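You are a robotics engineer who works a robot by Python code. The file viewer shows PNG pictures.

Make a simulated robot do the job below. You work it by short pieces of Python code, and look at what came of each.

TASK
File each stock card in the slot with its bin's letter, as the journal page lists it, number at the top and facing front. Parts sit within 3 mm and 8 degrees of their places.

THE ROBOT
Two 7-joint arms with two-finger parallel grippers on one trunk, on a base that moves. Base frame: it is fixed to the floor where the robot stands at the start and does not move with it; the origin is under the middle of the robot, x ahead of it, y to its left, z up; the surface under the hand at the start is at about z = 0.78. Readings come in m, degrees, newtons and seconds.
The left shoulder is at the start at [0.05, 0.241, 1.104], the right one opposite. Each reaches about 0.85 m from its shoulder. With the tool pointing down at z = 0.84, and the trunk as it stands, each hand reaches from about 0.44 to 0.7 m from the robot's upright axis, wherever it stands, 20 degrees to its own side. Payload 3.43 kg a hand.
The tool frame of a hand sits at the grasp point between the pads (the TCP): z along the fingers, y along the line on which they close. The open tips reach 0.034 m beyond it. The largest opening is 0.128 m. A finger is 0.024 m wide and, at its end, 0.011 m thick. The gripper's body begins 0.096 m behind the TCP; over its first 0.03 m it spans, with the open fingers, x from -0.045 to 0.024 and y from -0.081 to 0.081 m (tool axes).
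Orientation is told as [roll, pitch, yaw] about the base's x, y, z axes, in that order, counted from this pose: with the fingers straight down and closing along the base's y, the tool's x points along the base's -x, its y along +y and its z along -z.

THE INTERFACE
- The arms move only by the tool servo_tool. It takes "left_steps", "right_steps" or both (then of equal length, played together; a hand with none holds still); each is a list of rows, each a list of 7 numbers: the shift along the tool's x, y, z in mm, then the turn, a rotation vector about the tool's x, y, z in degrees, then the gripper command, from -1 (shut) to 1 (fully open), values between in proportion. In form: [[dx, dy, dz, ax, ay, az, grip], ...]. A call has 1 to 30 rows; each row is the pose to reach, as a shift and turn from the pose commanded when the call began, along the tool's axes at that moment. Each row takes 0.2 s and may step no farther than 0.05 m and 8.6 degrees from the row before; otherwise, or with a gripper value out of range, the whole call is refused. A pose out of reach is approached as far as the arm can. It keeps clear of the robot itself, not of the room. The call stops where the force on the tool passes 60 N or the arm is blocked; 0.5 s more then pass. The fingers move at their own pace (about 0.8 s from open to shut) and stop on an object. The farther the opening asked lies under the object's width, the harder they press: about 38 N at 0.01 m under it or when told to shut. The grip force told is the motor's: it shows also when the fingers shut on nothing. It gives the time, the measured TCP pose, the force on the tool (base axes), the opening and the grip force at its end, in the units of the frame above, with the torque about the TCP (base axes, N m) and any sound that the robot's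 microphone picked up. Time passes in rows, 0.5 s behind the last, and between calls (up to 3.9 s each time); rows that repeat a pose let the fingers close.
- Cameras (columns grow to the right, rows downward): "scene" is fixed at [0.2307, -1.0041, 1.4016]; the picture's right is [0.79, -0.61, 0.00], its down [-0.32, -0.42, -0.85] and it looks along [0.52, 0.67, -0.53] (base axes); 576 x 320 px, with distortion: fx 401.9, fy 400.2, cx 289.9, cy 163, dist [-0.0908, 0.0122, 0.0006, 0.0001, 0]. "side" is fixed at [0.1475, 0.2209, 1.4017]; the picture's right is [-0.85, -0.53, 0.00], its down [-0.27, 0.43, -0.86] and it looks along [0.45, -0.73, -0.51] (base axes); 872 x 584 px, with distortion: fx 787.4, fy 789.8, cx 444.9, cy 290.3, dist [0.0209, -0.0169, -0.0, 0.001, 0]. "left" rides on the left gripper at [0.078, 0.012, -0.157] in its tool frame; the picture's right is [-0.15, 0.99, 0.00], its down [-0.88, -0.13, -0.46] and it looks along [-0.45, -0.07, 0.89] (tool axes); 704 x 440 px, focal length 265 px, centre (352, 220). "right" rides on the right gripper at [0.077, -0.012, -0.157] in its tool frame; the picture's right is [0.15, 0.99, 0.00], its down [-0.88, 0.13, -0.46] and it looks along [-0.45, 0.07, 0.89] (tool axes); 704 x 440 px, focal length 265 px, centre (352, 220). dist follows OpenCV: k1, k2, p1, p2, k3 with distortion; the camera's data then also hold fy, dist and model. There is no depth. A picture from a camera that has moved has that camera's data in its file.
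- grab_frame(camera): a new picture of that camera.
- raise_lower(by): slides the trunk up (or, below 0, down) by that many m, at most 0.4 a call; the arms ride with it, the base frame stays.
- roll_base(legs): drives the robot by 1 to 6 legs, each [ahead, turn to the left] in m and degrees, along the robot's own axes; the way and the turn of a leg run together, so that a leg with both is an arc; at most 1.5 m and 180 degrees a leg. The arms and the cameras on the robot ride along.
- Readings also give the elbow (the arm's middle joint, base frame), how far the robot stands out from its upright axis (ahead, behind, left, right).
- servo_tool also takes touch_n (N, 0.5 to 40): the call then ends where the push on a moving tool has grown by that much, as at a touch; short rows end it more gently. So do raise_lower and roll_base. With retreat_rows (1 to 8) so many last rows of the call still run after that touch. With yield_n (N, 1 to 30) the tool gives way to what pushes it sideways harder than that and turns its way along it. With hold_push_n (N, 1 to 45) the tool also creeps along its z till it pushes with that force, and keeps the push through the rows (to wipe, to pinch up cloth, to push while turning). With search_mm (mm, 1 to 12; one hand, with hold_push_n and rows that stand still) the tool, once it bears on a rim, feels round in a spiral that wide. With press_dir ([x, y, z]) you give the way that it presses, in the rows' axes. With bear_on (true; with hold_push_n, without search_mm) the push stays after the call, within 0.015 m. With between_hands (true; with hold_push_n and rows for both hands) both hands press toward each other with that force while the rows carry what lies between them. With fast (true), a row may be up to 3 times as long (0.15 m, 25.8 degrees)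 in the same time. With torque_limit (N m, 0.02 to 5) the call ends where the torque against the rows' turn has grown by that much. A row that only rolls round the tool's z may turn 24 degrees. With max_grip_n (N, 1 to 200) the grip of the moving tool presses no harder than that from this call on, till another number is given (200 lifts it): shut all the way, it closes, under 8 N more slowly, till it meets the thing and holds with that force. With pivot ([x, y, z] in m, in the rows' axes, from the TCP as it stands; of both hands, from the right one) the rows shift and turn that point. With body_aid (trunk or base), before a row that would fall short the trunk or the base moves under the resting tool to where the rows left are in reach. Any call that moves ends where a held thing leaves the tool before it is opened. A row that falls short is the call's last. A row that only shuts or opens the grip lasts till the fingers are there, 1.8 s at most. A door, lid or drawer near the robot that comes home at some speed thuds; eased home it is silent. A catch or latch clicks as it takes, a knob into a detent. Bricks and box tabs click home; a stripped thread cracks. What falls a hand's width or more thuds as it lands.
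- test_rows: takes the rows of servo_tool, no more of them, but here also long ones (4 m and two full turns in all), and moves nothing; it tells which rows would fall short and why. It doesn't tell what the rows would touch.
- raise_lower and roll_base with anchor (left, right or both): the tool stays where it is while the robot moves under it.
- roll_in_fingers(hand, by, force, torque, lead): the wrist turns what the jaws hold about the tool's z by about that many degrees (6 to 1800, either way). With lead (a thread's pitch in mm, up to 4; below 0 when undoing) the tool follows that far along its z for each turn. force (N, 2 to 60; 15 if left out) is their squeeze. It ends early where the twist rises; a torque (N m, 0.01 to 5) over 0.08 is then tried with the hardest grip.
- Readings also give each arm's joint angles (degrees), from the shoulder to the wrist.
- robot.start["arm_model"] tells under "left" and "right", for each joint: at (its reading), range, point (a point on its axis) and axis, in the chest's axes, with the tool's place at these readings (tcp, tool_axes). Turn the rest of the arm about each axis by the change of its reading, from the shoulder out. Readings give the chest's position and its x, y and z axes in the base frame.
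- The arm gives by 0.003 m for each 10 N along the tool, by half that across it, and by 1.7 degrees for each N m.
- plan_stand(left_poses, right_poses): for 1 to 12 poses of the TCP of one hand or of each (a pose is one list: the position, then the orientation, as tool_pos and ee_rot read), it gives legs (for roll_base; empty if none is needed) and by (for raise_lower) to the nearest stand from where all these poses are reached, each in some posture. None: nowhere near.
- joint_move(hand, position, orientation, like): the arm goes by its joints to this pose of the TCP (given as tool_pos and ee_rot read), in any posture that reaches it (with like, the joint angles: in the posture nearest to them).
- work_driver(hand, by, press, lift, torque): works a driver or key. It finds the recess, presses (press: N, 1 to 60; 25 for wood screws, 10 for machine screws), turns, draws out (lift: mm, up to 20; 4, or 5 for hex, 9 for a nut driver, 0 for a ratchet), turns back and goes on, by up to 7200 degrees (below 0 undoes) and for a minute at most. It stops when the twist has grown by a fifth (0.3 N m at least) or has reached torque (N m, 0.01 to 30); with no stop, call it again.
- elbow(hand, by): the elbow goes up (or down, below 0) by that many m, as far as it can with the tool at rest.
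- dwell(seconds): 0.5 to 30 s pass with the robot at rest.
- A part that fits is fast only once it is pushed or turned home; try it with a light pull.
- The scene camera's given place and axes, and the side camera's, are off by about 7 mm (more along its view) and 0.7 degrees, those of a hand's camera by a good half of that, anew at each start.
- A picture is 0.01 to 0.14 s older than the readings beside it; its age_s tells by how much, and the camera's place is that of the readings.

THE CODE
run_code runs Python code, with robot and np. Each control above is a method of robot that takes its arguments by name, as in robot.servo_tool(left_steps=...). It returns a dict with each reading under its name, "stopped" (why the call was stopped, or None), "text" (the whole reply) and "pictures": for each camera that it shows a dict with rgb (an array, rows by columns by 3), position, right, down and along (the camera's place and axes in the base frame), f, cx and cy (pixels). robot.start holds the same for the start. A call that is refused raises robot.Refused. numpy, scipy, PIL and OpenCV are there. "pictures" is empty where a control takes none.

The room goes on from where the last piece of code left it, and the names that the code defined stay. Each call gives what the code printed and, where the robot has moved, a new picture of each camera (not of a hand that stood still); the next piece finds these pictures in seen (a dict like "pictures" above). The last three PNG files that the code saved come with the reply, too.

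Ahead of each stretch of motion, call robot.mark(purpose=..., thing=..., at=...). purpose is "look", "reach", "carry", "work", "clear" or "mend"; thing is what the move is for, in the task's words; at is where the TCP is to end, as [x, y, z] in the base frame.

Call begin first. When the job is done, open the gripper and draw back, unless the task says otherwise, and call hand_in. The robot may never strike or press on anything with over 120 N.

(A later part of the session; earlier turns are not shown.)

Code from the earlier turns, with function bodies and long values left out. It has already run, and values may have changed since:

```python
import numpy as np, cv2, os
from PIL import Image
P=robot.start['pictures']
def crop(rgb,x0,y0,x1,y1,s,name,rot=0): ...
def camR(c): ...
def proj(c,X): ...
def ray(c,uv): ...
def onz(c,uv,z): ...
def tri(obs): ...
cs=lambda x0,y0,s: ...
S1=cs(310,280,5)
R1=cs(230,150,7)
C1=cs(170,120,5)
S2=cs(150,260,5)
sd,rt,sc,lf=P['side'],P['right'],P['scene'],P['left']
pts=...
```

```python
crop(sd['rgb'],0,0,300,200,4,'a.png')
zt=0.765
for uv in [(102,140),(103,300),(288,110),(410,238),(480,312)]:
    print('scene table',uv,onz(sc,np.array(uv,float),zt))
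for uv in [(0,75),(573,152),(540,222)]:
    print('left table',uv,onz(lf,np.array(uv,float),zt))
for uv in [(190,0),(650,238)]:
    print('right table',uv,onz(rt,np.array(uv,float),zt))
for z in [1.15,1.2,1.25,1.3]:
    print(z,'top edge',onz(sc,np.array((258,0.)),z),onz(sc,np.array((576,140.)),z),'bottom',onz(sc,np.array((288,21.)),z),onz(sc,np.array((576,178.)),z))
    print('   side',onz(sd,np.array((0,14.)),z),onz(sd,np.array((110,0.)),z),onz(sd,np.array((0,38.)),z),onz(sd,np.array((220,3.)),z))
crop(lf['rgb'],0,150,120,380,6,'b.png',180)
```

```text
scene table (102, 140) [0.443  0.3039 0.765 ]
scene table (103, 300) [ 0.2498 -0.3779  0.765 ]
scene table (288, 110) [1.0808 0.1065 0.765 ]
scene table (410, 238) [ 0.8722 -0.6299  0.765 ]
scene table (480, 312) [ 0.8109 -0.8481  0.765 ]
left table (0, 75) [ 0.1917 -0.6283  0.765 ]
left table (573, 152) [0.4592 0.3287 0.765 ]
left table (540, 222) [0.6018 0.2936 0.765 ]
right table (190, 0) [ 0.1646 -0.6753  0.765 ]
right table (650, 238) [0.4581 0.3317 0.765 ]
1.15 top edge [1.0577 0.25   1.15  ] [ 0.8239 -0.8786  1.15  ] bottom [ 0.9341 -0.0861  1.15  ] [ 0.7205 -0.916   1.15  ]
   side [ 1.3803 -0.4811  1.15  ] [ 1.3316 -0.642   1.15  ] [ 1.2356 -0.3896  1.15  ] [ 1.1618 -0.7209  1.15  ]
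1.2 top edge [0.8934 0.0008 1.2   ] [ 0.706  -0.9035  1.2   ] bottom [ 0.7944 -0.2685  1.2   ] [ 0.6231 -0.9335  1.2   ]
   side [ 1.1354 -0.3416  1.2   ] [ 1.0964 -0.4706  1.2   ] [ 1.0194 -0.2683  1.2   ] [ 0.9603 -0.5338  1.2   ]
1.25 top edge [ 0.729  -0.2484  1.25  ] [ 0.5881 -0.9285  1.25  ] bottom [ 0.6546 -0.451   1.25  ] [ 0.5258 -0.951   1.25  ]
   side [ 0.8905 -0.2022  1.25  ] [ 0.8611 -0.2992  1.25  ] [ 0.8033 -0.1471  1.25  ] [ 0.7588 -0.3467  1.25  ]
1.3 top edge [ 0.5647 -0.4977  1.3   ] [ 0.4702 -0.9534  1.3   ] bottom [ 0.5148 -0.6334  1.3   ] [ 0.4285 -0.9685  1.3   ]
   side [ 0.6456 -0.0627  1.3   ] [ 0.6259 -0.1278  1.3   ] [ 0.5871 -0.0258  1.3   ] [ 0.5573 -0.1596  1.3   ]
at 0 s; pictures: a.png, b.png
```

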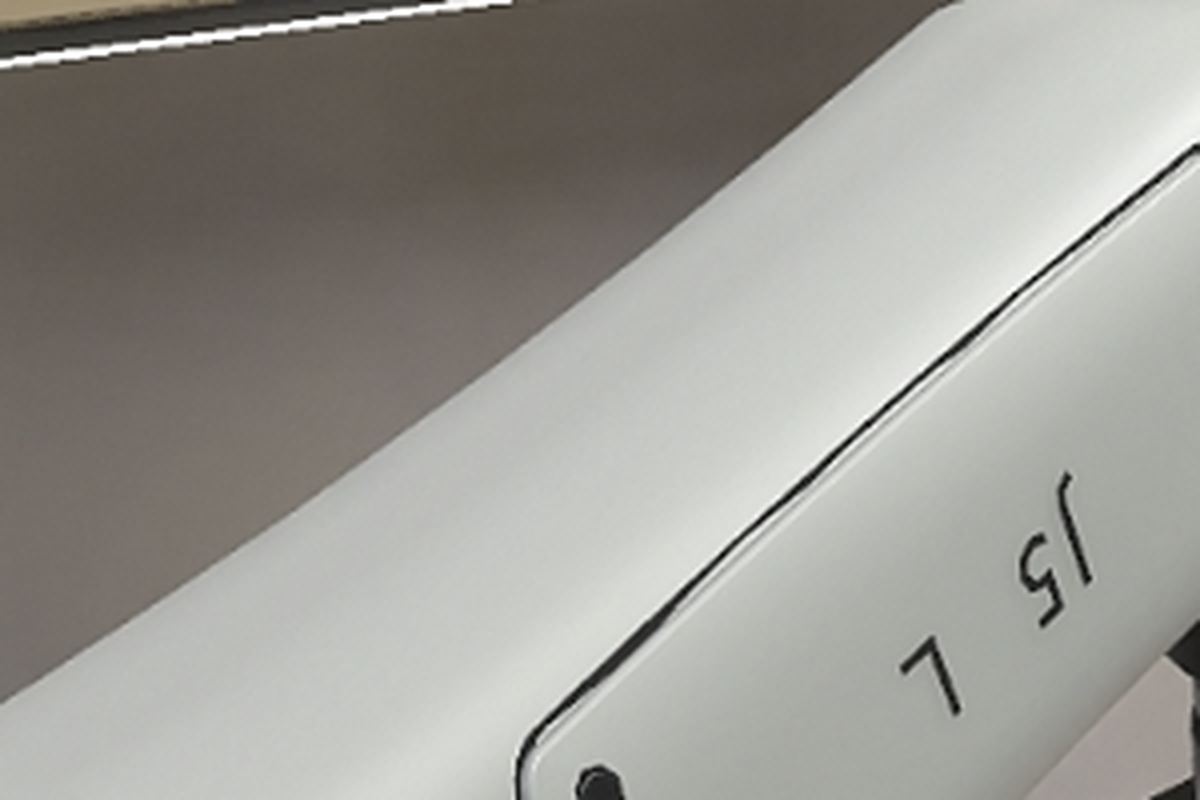

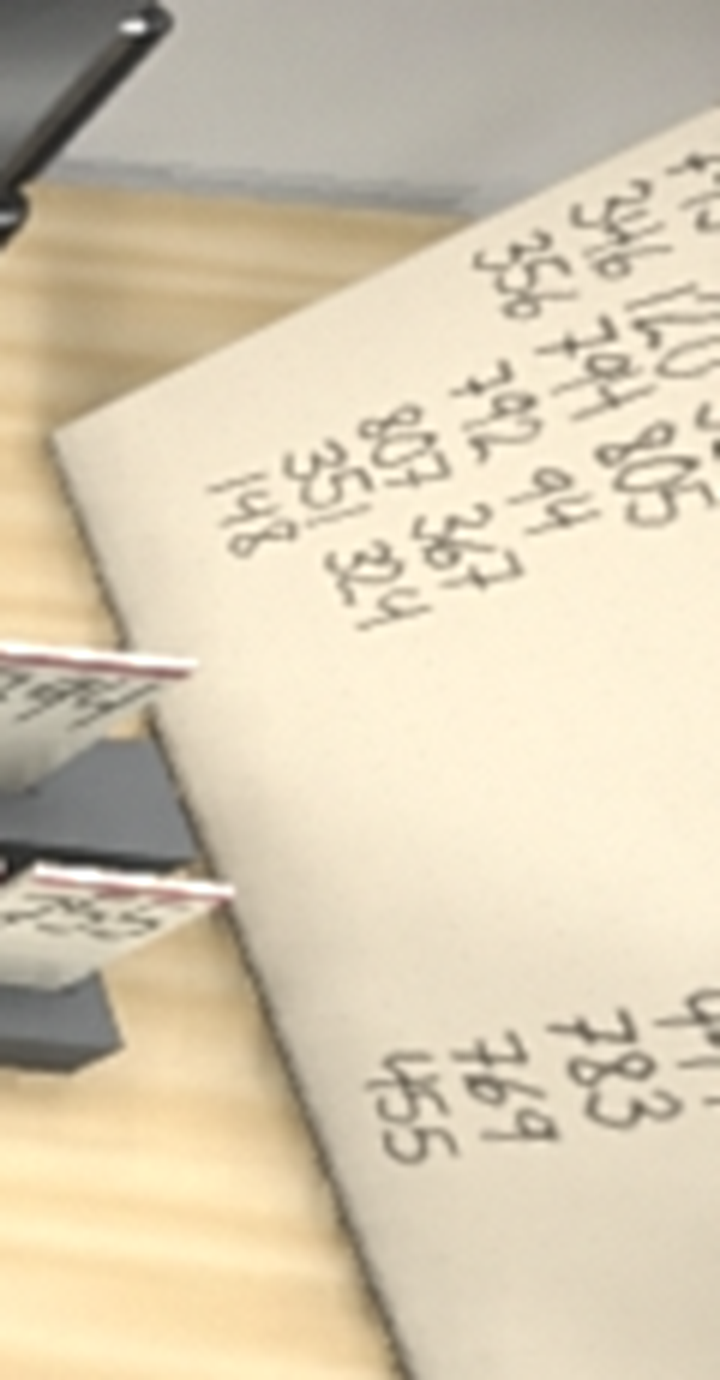

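```python
crop(lf['rgb'],500,100,704,440,4,'a.png')
crop(rt['rgb'],380,0,704,440,3,'b.png')
crop(sc['rgb'],200,0,400,200,6,'c.png')
nv=np.array([0.962,-0.272,0])
for uv in [(320,50),(420,35),(30,70),(440,122)]:
    p=onz(lf,np.array(uv,float),0.05);print('left',uv,p,p@nv)
for uv in [(447,80),(530,93)]:
    p=onz(rt,np.array(uv,float),0.05);print('right',uv,p,p@nv)
C=[0.835,-0.585,0.95];A=[0.877,-0.385,0.95];G=[0.77,-0.36,0.89];M=[0.73,-0.565,0.89]
c1=[0.526,-0.282,0.865];c5=[0.46,-0.537,0.865]
for yaw in [78,-102]:
    for nm,ps in [('C',[C]),('A',[A]),('file',[A,C,G,M]),('all',[A,C,G,M,c1,c5])]:
        for h in ['left','right']:
            try:
                r=robot.plan_stand(**{h+'_poses':[p+[0,0,yaw] for p in ps]})
                print(yaw,nm,h,r['text'] if isinstance(r,dict) else r)
            except Exception as e: print(yaw,nm,h,'ERR',e)
```

```text
left (320, 50) [ 0.1544 -0.1651  0.05  ] 0.19343421701427796
left (420, 35) [0.1624 0.218  0.05  ] 0.09693780277663024
left (30, 70) [ 0.0523 -1.3194  0.05  ] 0.4091769733544068
left (440, 122) [0.4873 0.2939 0.05  ] 0.3888093101505268
right (447, 80) [ 0.1698 -0.0157  0.05  ] 0.16764942717570935
right (530, 93) [0.1651 0.3477 0.05  ] 0.0642557952160524
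78 C left legs: None
by: None
78 C right legs: None
by: None
78 A left legs: [[0.0, -71.6], [0.2372, 0.0], [0.0, -18.4]]
by: 0.1
78 A right legs: [[0.0, -26.6], [0.1677, 0.0], [0.0, 86.6]]
by: -0.1
78 file left legs: None
by: None
78 file right legs: None
by: None
78 all left legs: None
by: None
78 all right legs: None
by: None
-102 C left legs: None
by: None
-102 C right legs: None
by: None
-102 A left legs: [[0.0, -71.6], [0.2372, 0.0], [0.0, -18.4]]
by: 0.1
-102 A right legs: [[0.0, -26.6], [0.1677, 0.0], [0.0, 86.6]]
by: -0.1
-102 file left legs: None
by: None
-102 file right legs: None
by: None
-102 all left legs: None
by: None
-102 all right legs: None
by: None
at 0 s; pictures: scene, side, a.png, b.png, c.png
```

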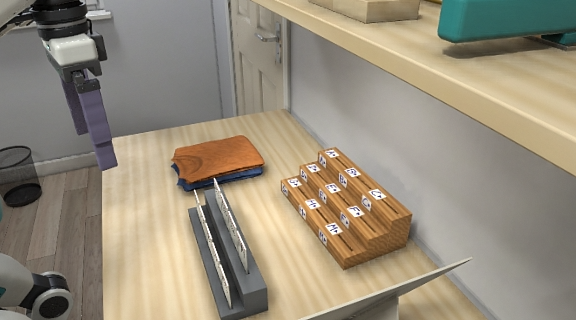

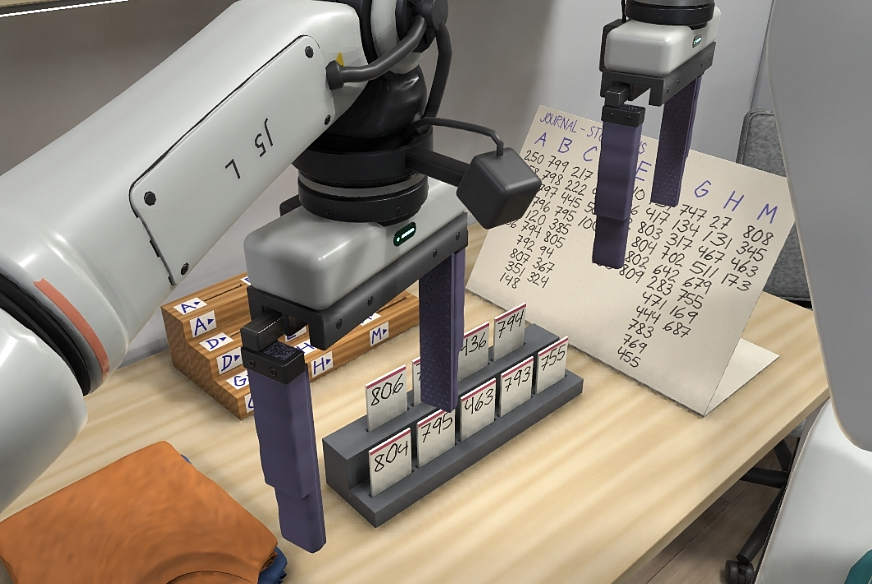

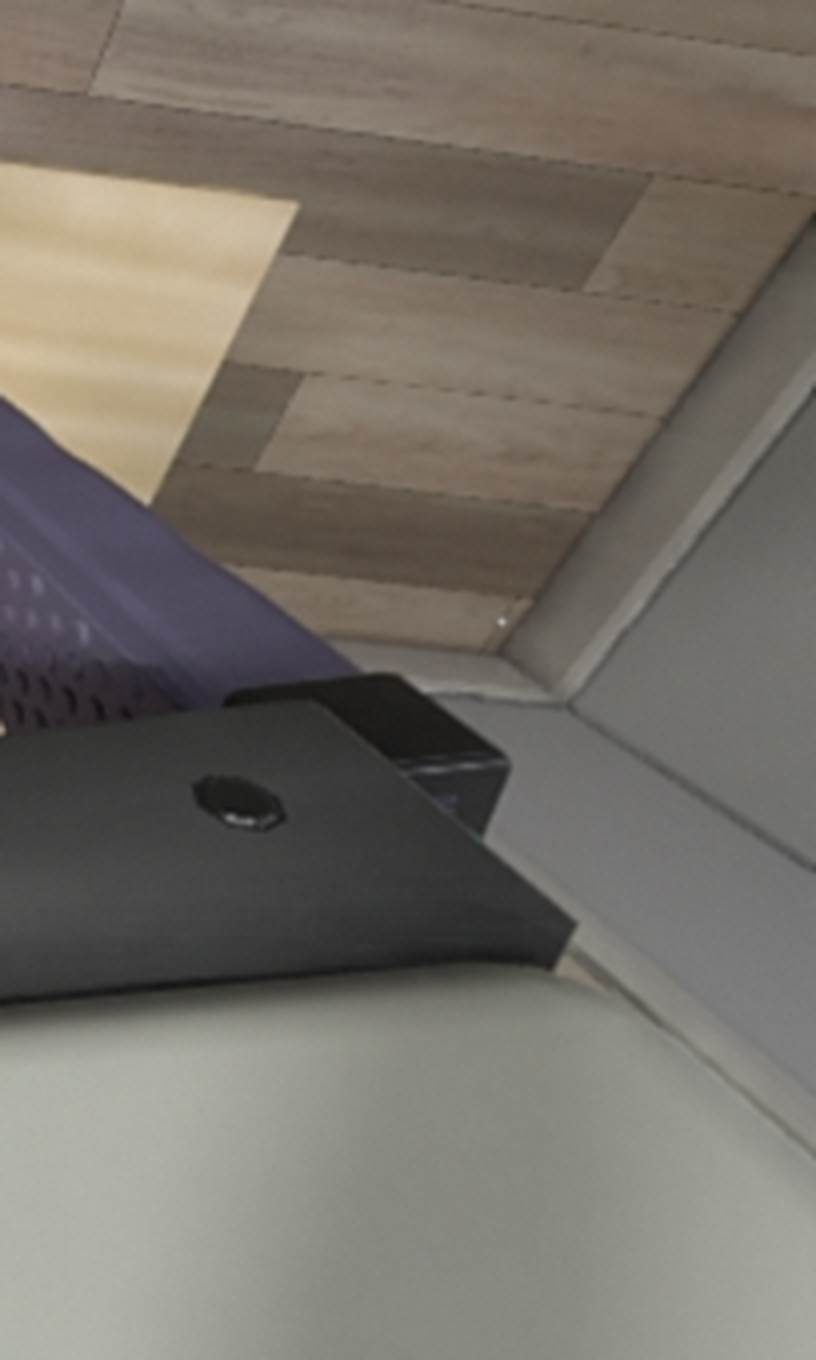

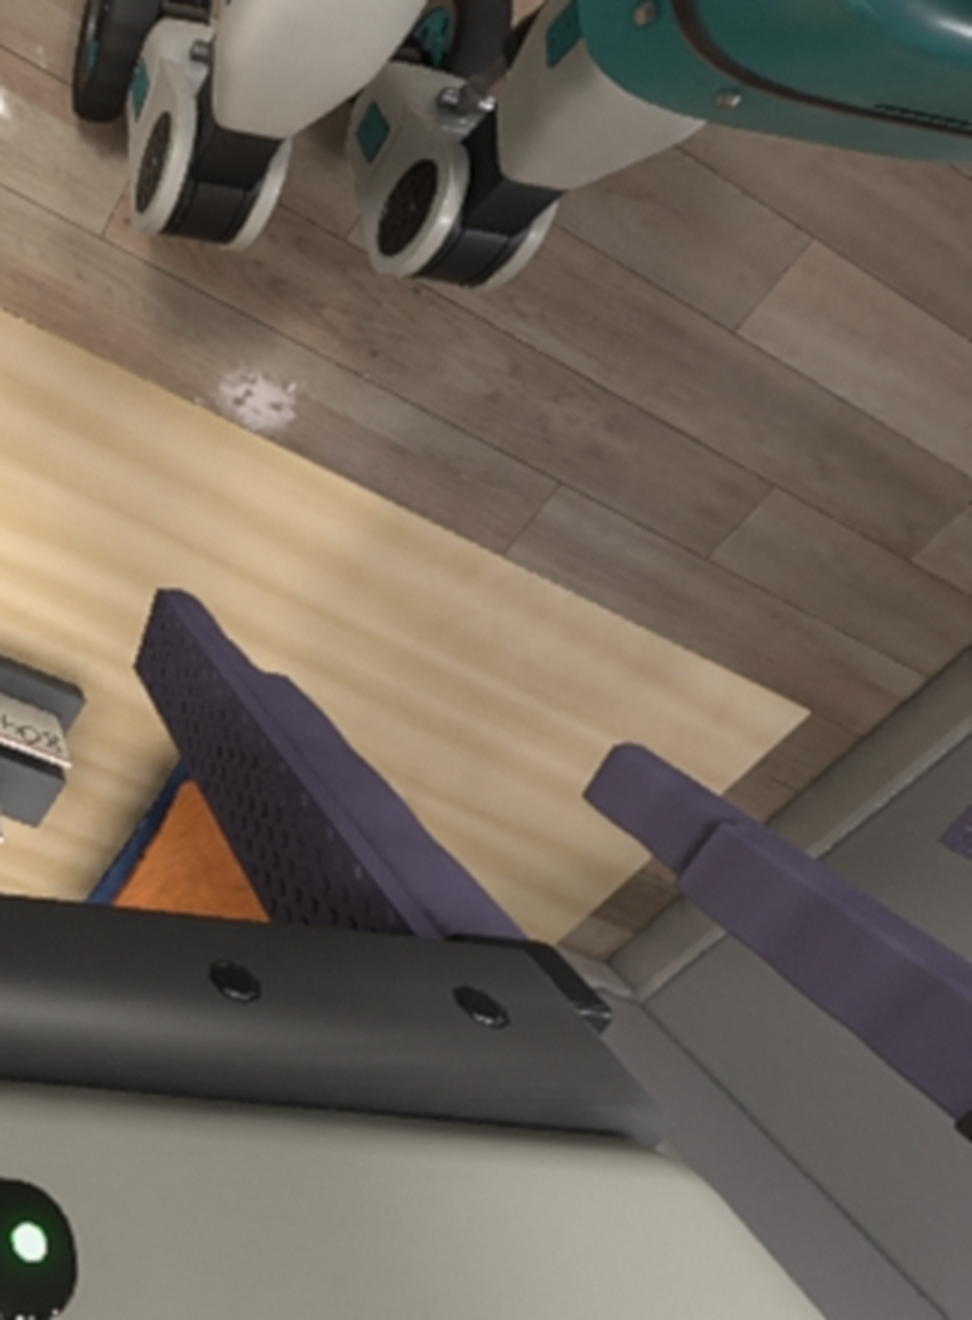

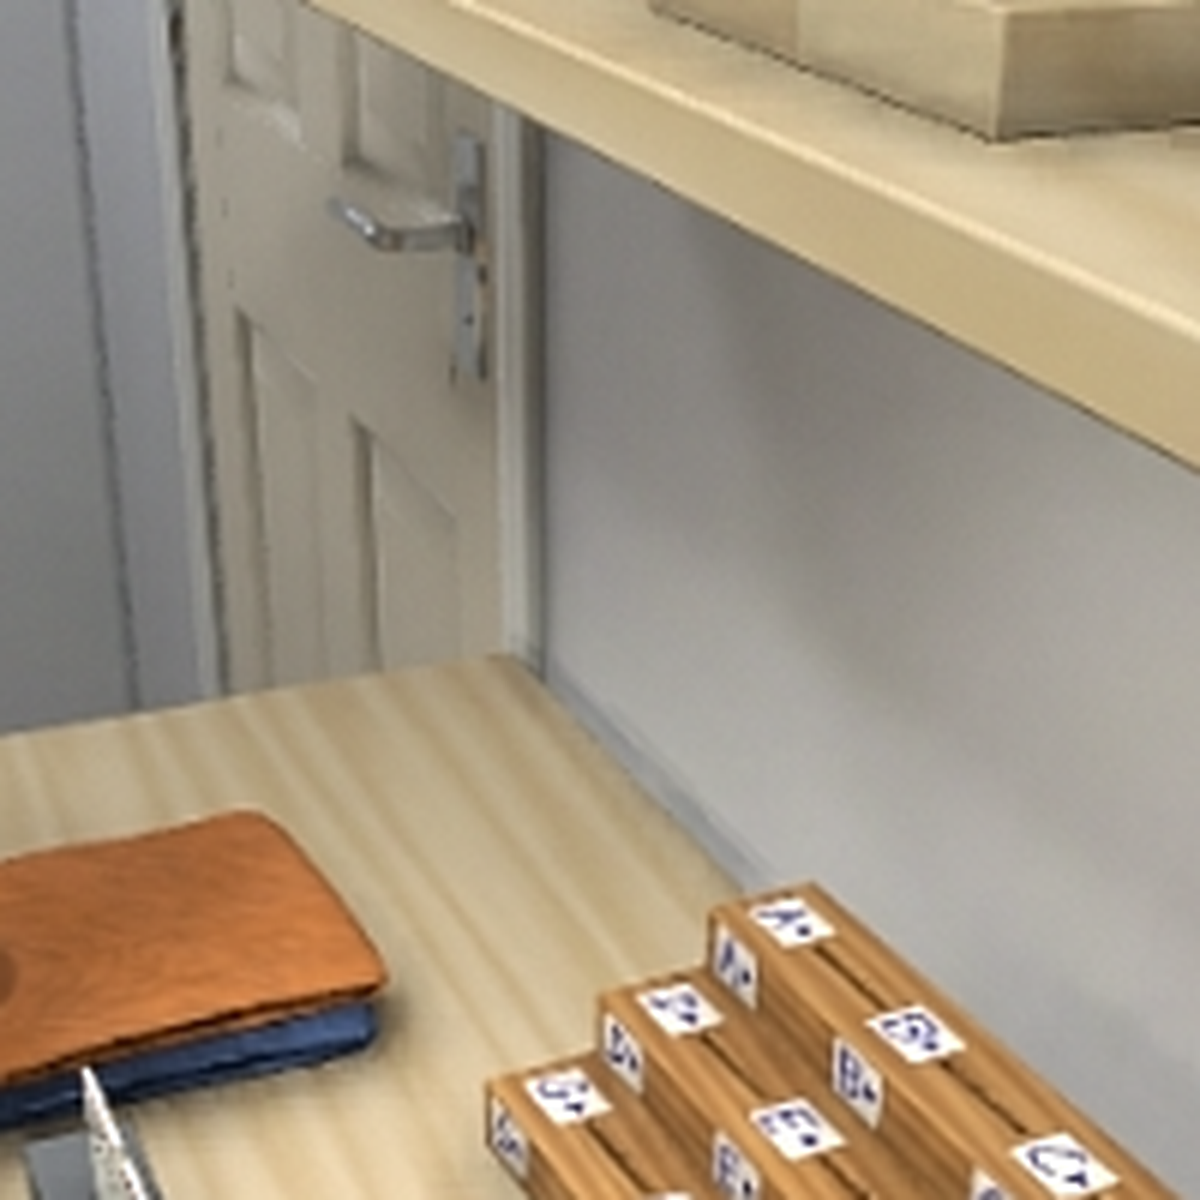

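```python
L4=cs(500,100,4);R3=cs(380,0,3);C6=cs(200,0,6)
for c,uv in [(lf,L4(500,655)),(rt,R3(608,962)),(lf,L4(330,638))]:
    p=onz(c,uv,0);print(p,p@nv)
p,e=tri([(lf,L4(572,706)),(rt,R3(643,1005))]);print(p,e,p@nv)
# corner line in scene
for uv in [C6(66,0),C6(137,710)]:
    d=ray(sc,uv); 
    for y in [1.3,1.4,1.5,1.6,1.7]:
        q=sc['position']+d*(y-sc['position'][1])/d[1]; print('  ',q,q@nv)
crop(sd['rgb'],230,100,560,560,3,'a.png')
crop(sd['rgb'],580,0,740,280,5,'b.png')
crop(sd['rgb'],0,250,260,450,5,'c.png')
```

```text
[1.4414 1.3777 0.    ] 1.011882391506146
[1.4298 1.3602 0.    ] 1.0054635579819804
[1.3739 1.1254 0.    ] 1.0155474359907801
[1.5161 1.4667 0.036 ] [array([-0.2, -0.5]), array([0.1, 0.4])] 1.0595670767679632
   [1.4103 1.3    0.9772] 1.0031090370129647
   [1.4615 1.4    0.9587] 1.025159314215038
   [1.5127 1.5    0.9403] 1.0472095914171111
   [1.5639 1.6    0.9219] 1.0692598686191843
   [1.6151 1.7    0.9035] 1.0913101458212573
   [1.4181 1.3    0.1783] 1.0106431888185565
   [1.4697 1.4    0.1252] 1.033020454944964
   [1.5212 1.5    0.0721] 1.0553977210713719
   [1.5727 1.6    0.019 ] 1.0777749871977793
   [ 1.6243  1.7    -0.0341] 1.1001522533241868
at 0 s; pictures: a.png, b.png, c.png
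```

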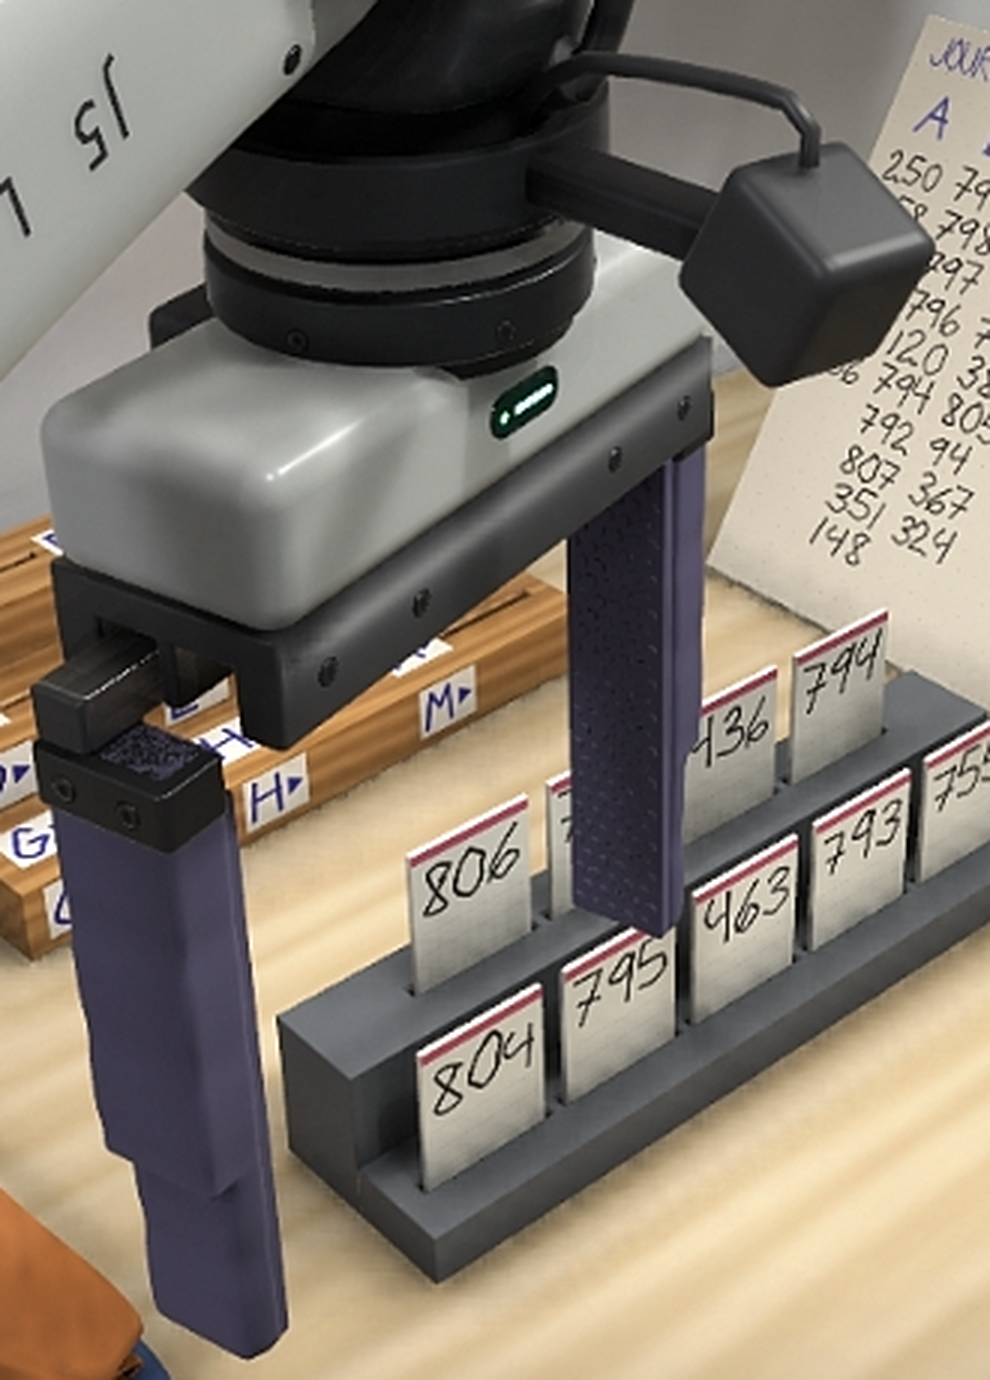

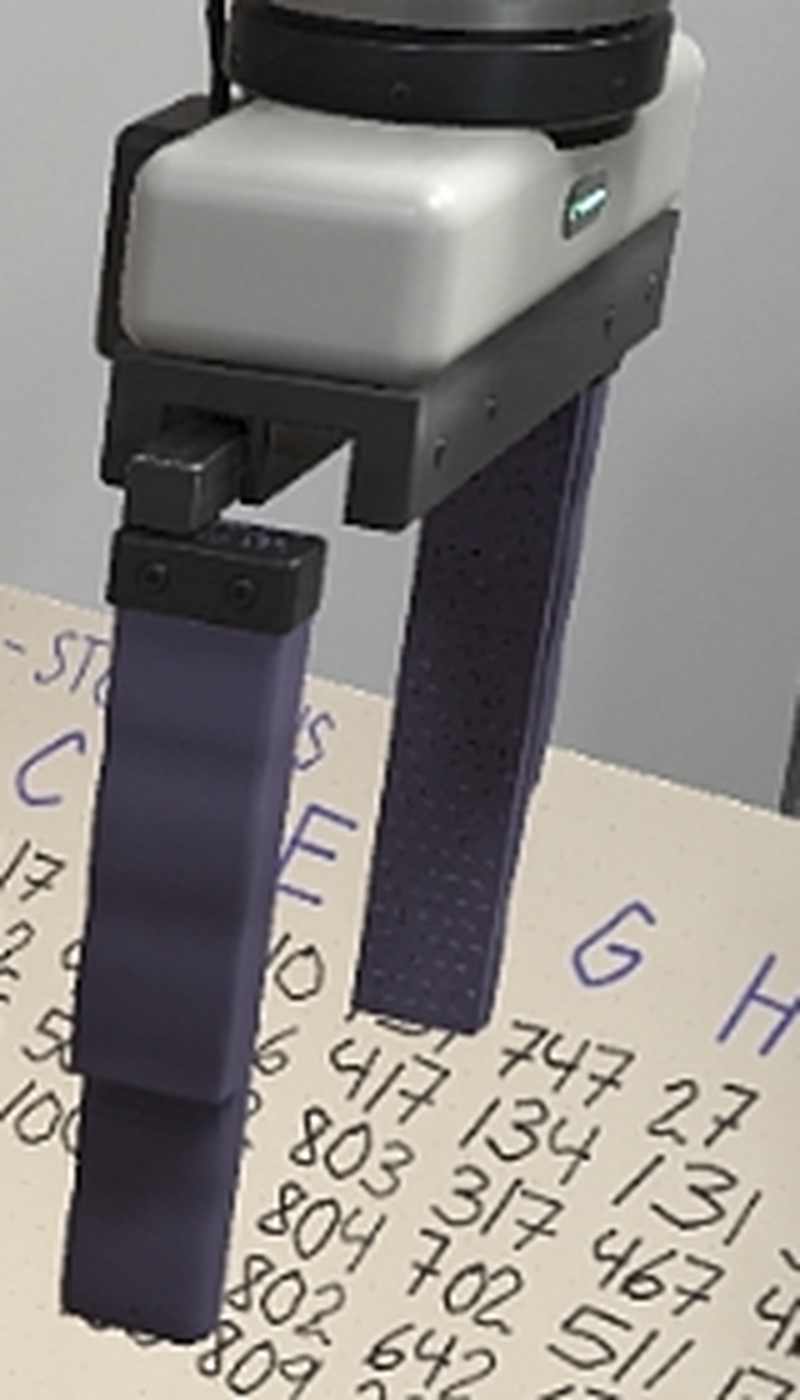

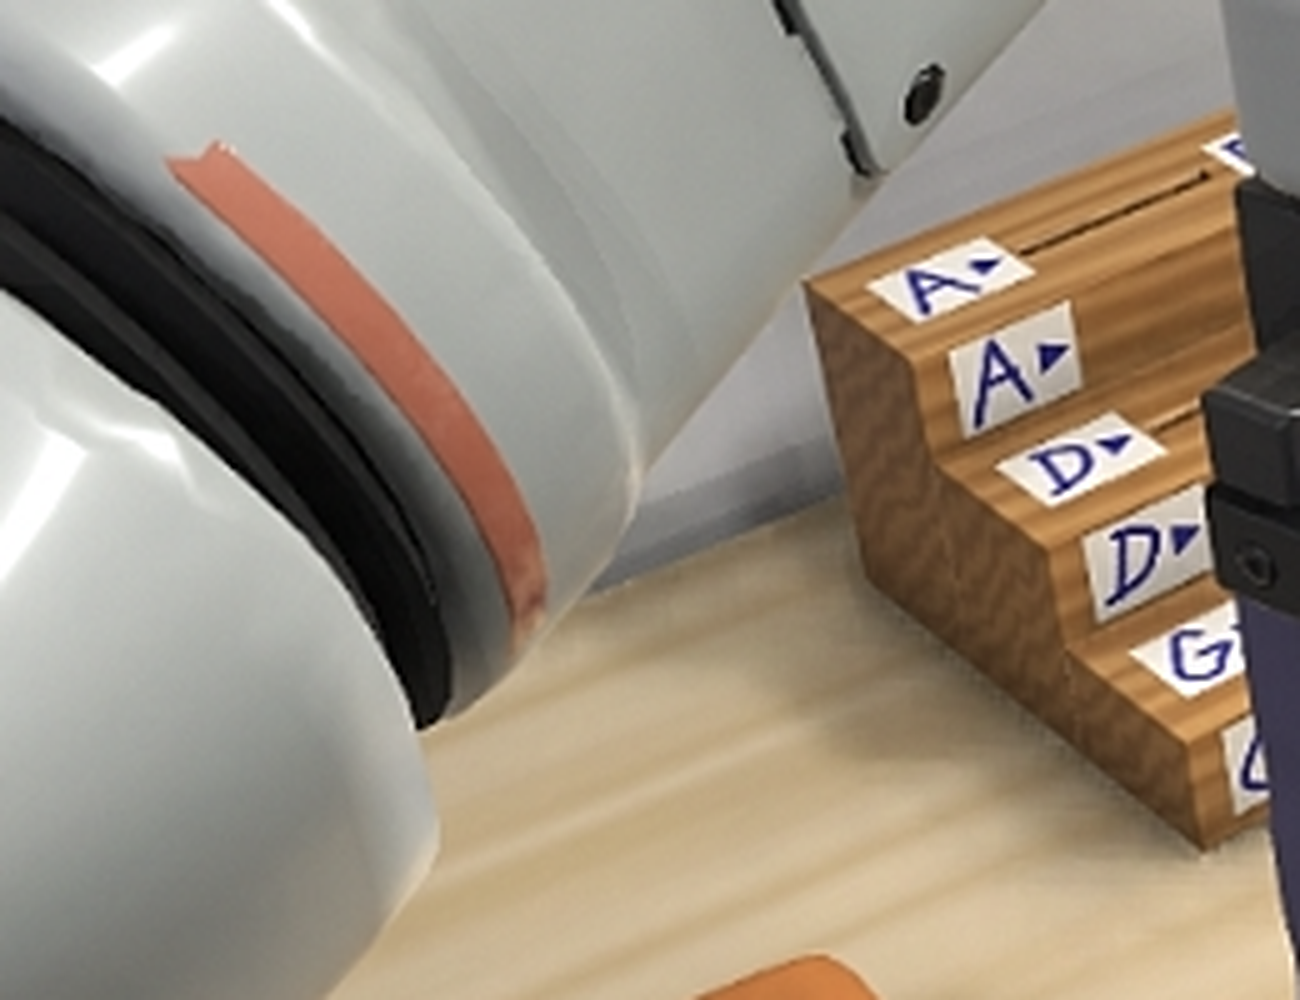

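```python
from PIL import ImageDraw
def gcrop(rgb,x0,y0,x1,y1,s,step=10,pts=None,lines=None,gain=1.0):
    a=np.clip(rgb[y0:y1,x0:x1].astype(float)*gain,0,255).astype(np.uint8)
    im=Image.fromarray(a).resize((int((x1-x0)*s),int((y1-y0)*s)),Image.BICUBIC)
    d=ImageDraw.Draw(im)
    if step:
        for x in range((x0//step+1)*step,x1,step):
            d.line([((x-x0)*s,0),((x-x0)*s,8)],fill=(255,0,0)); d.text(((x-x0)*s+2,8),str(x),fill=(255,0,0))
        for y in range((y0//step+1)*step,y1,step):
            d.line([(0,(y-y0)*s),(8,(y-y0)*s)],fill=(255,0,0)); d.text((10,(y-y0)*s-5),str(y),fill=(255,0,0))
    if pts is not None:
        for p in pts:
            X,Y=(p[0]-x0)*s,(p[1]-y0)*s; d.ellipse([X-2,Y-2,X+2,Y+2],outline=(0,255,0))
    if lines is not None:
        for a,b in lines:
            d.line([((a[0]-x0)*s,(a[1]-y0)*s),((b[0]-x0)*s,(b[1]-y0)*s)],fill=(0,255,0))
    return im
def tile(ims,name,cols=None):
    cols=cols or len(ims); w=max(i.width for i in ims);h=max(i.height for i in ims)
    rows=(len(ims)+cols-1)//cols
    T=Image.new('RGB',(w*cols,h*rows))
    for k,i in enumerate(ims): T.paste(i,((k%cols)*w,(k//cols)*h))
    T.save(name)
gcrop(sc['rgb'],270,140,420,275,10).save('a.png')
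tile([gcrop(rt['rgb'],230,155,280,205,10,gain=1.5),gcrop(rt['rgb'],410,185,460,235,10,gain=1.5),gcrop(rt['rgb'],565,235,615,285,10,gain=1.5),
      gcrop(lf['rgb'],240,185,290,235,10,gain=1.5),gcrop(lf['rgb'],425,160,475,210,10,gain=1.5),gcrop(sc['rgb'],70,125,120,175,10,gain=1.5)],'b.png',3)
tile([gcrop(sd['rgb'],410,370,470,420,8,gain=1.5),gcrop(sd['rgb'],270,510,335,560,8,gain=1.5),gcrop(sd['rgb'],640,170,700,220,8,gain=1.5),gcrop(sd['rgb'],580,230,640,280,8,gain=1.5)],'c.png',2)
```

```text
at 0 s; pictures: a.png, b.png, c.png
```

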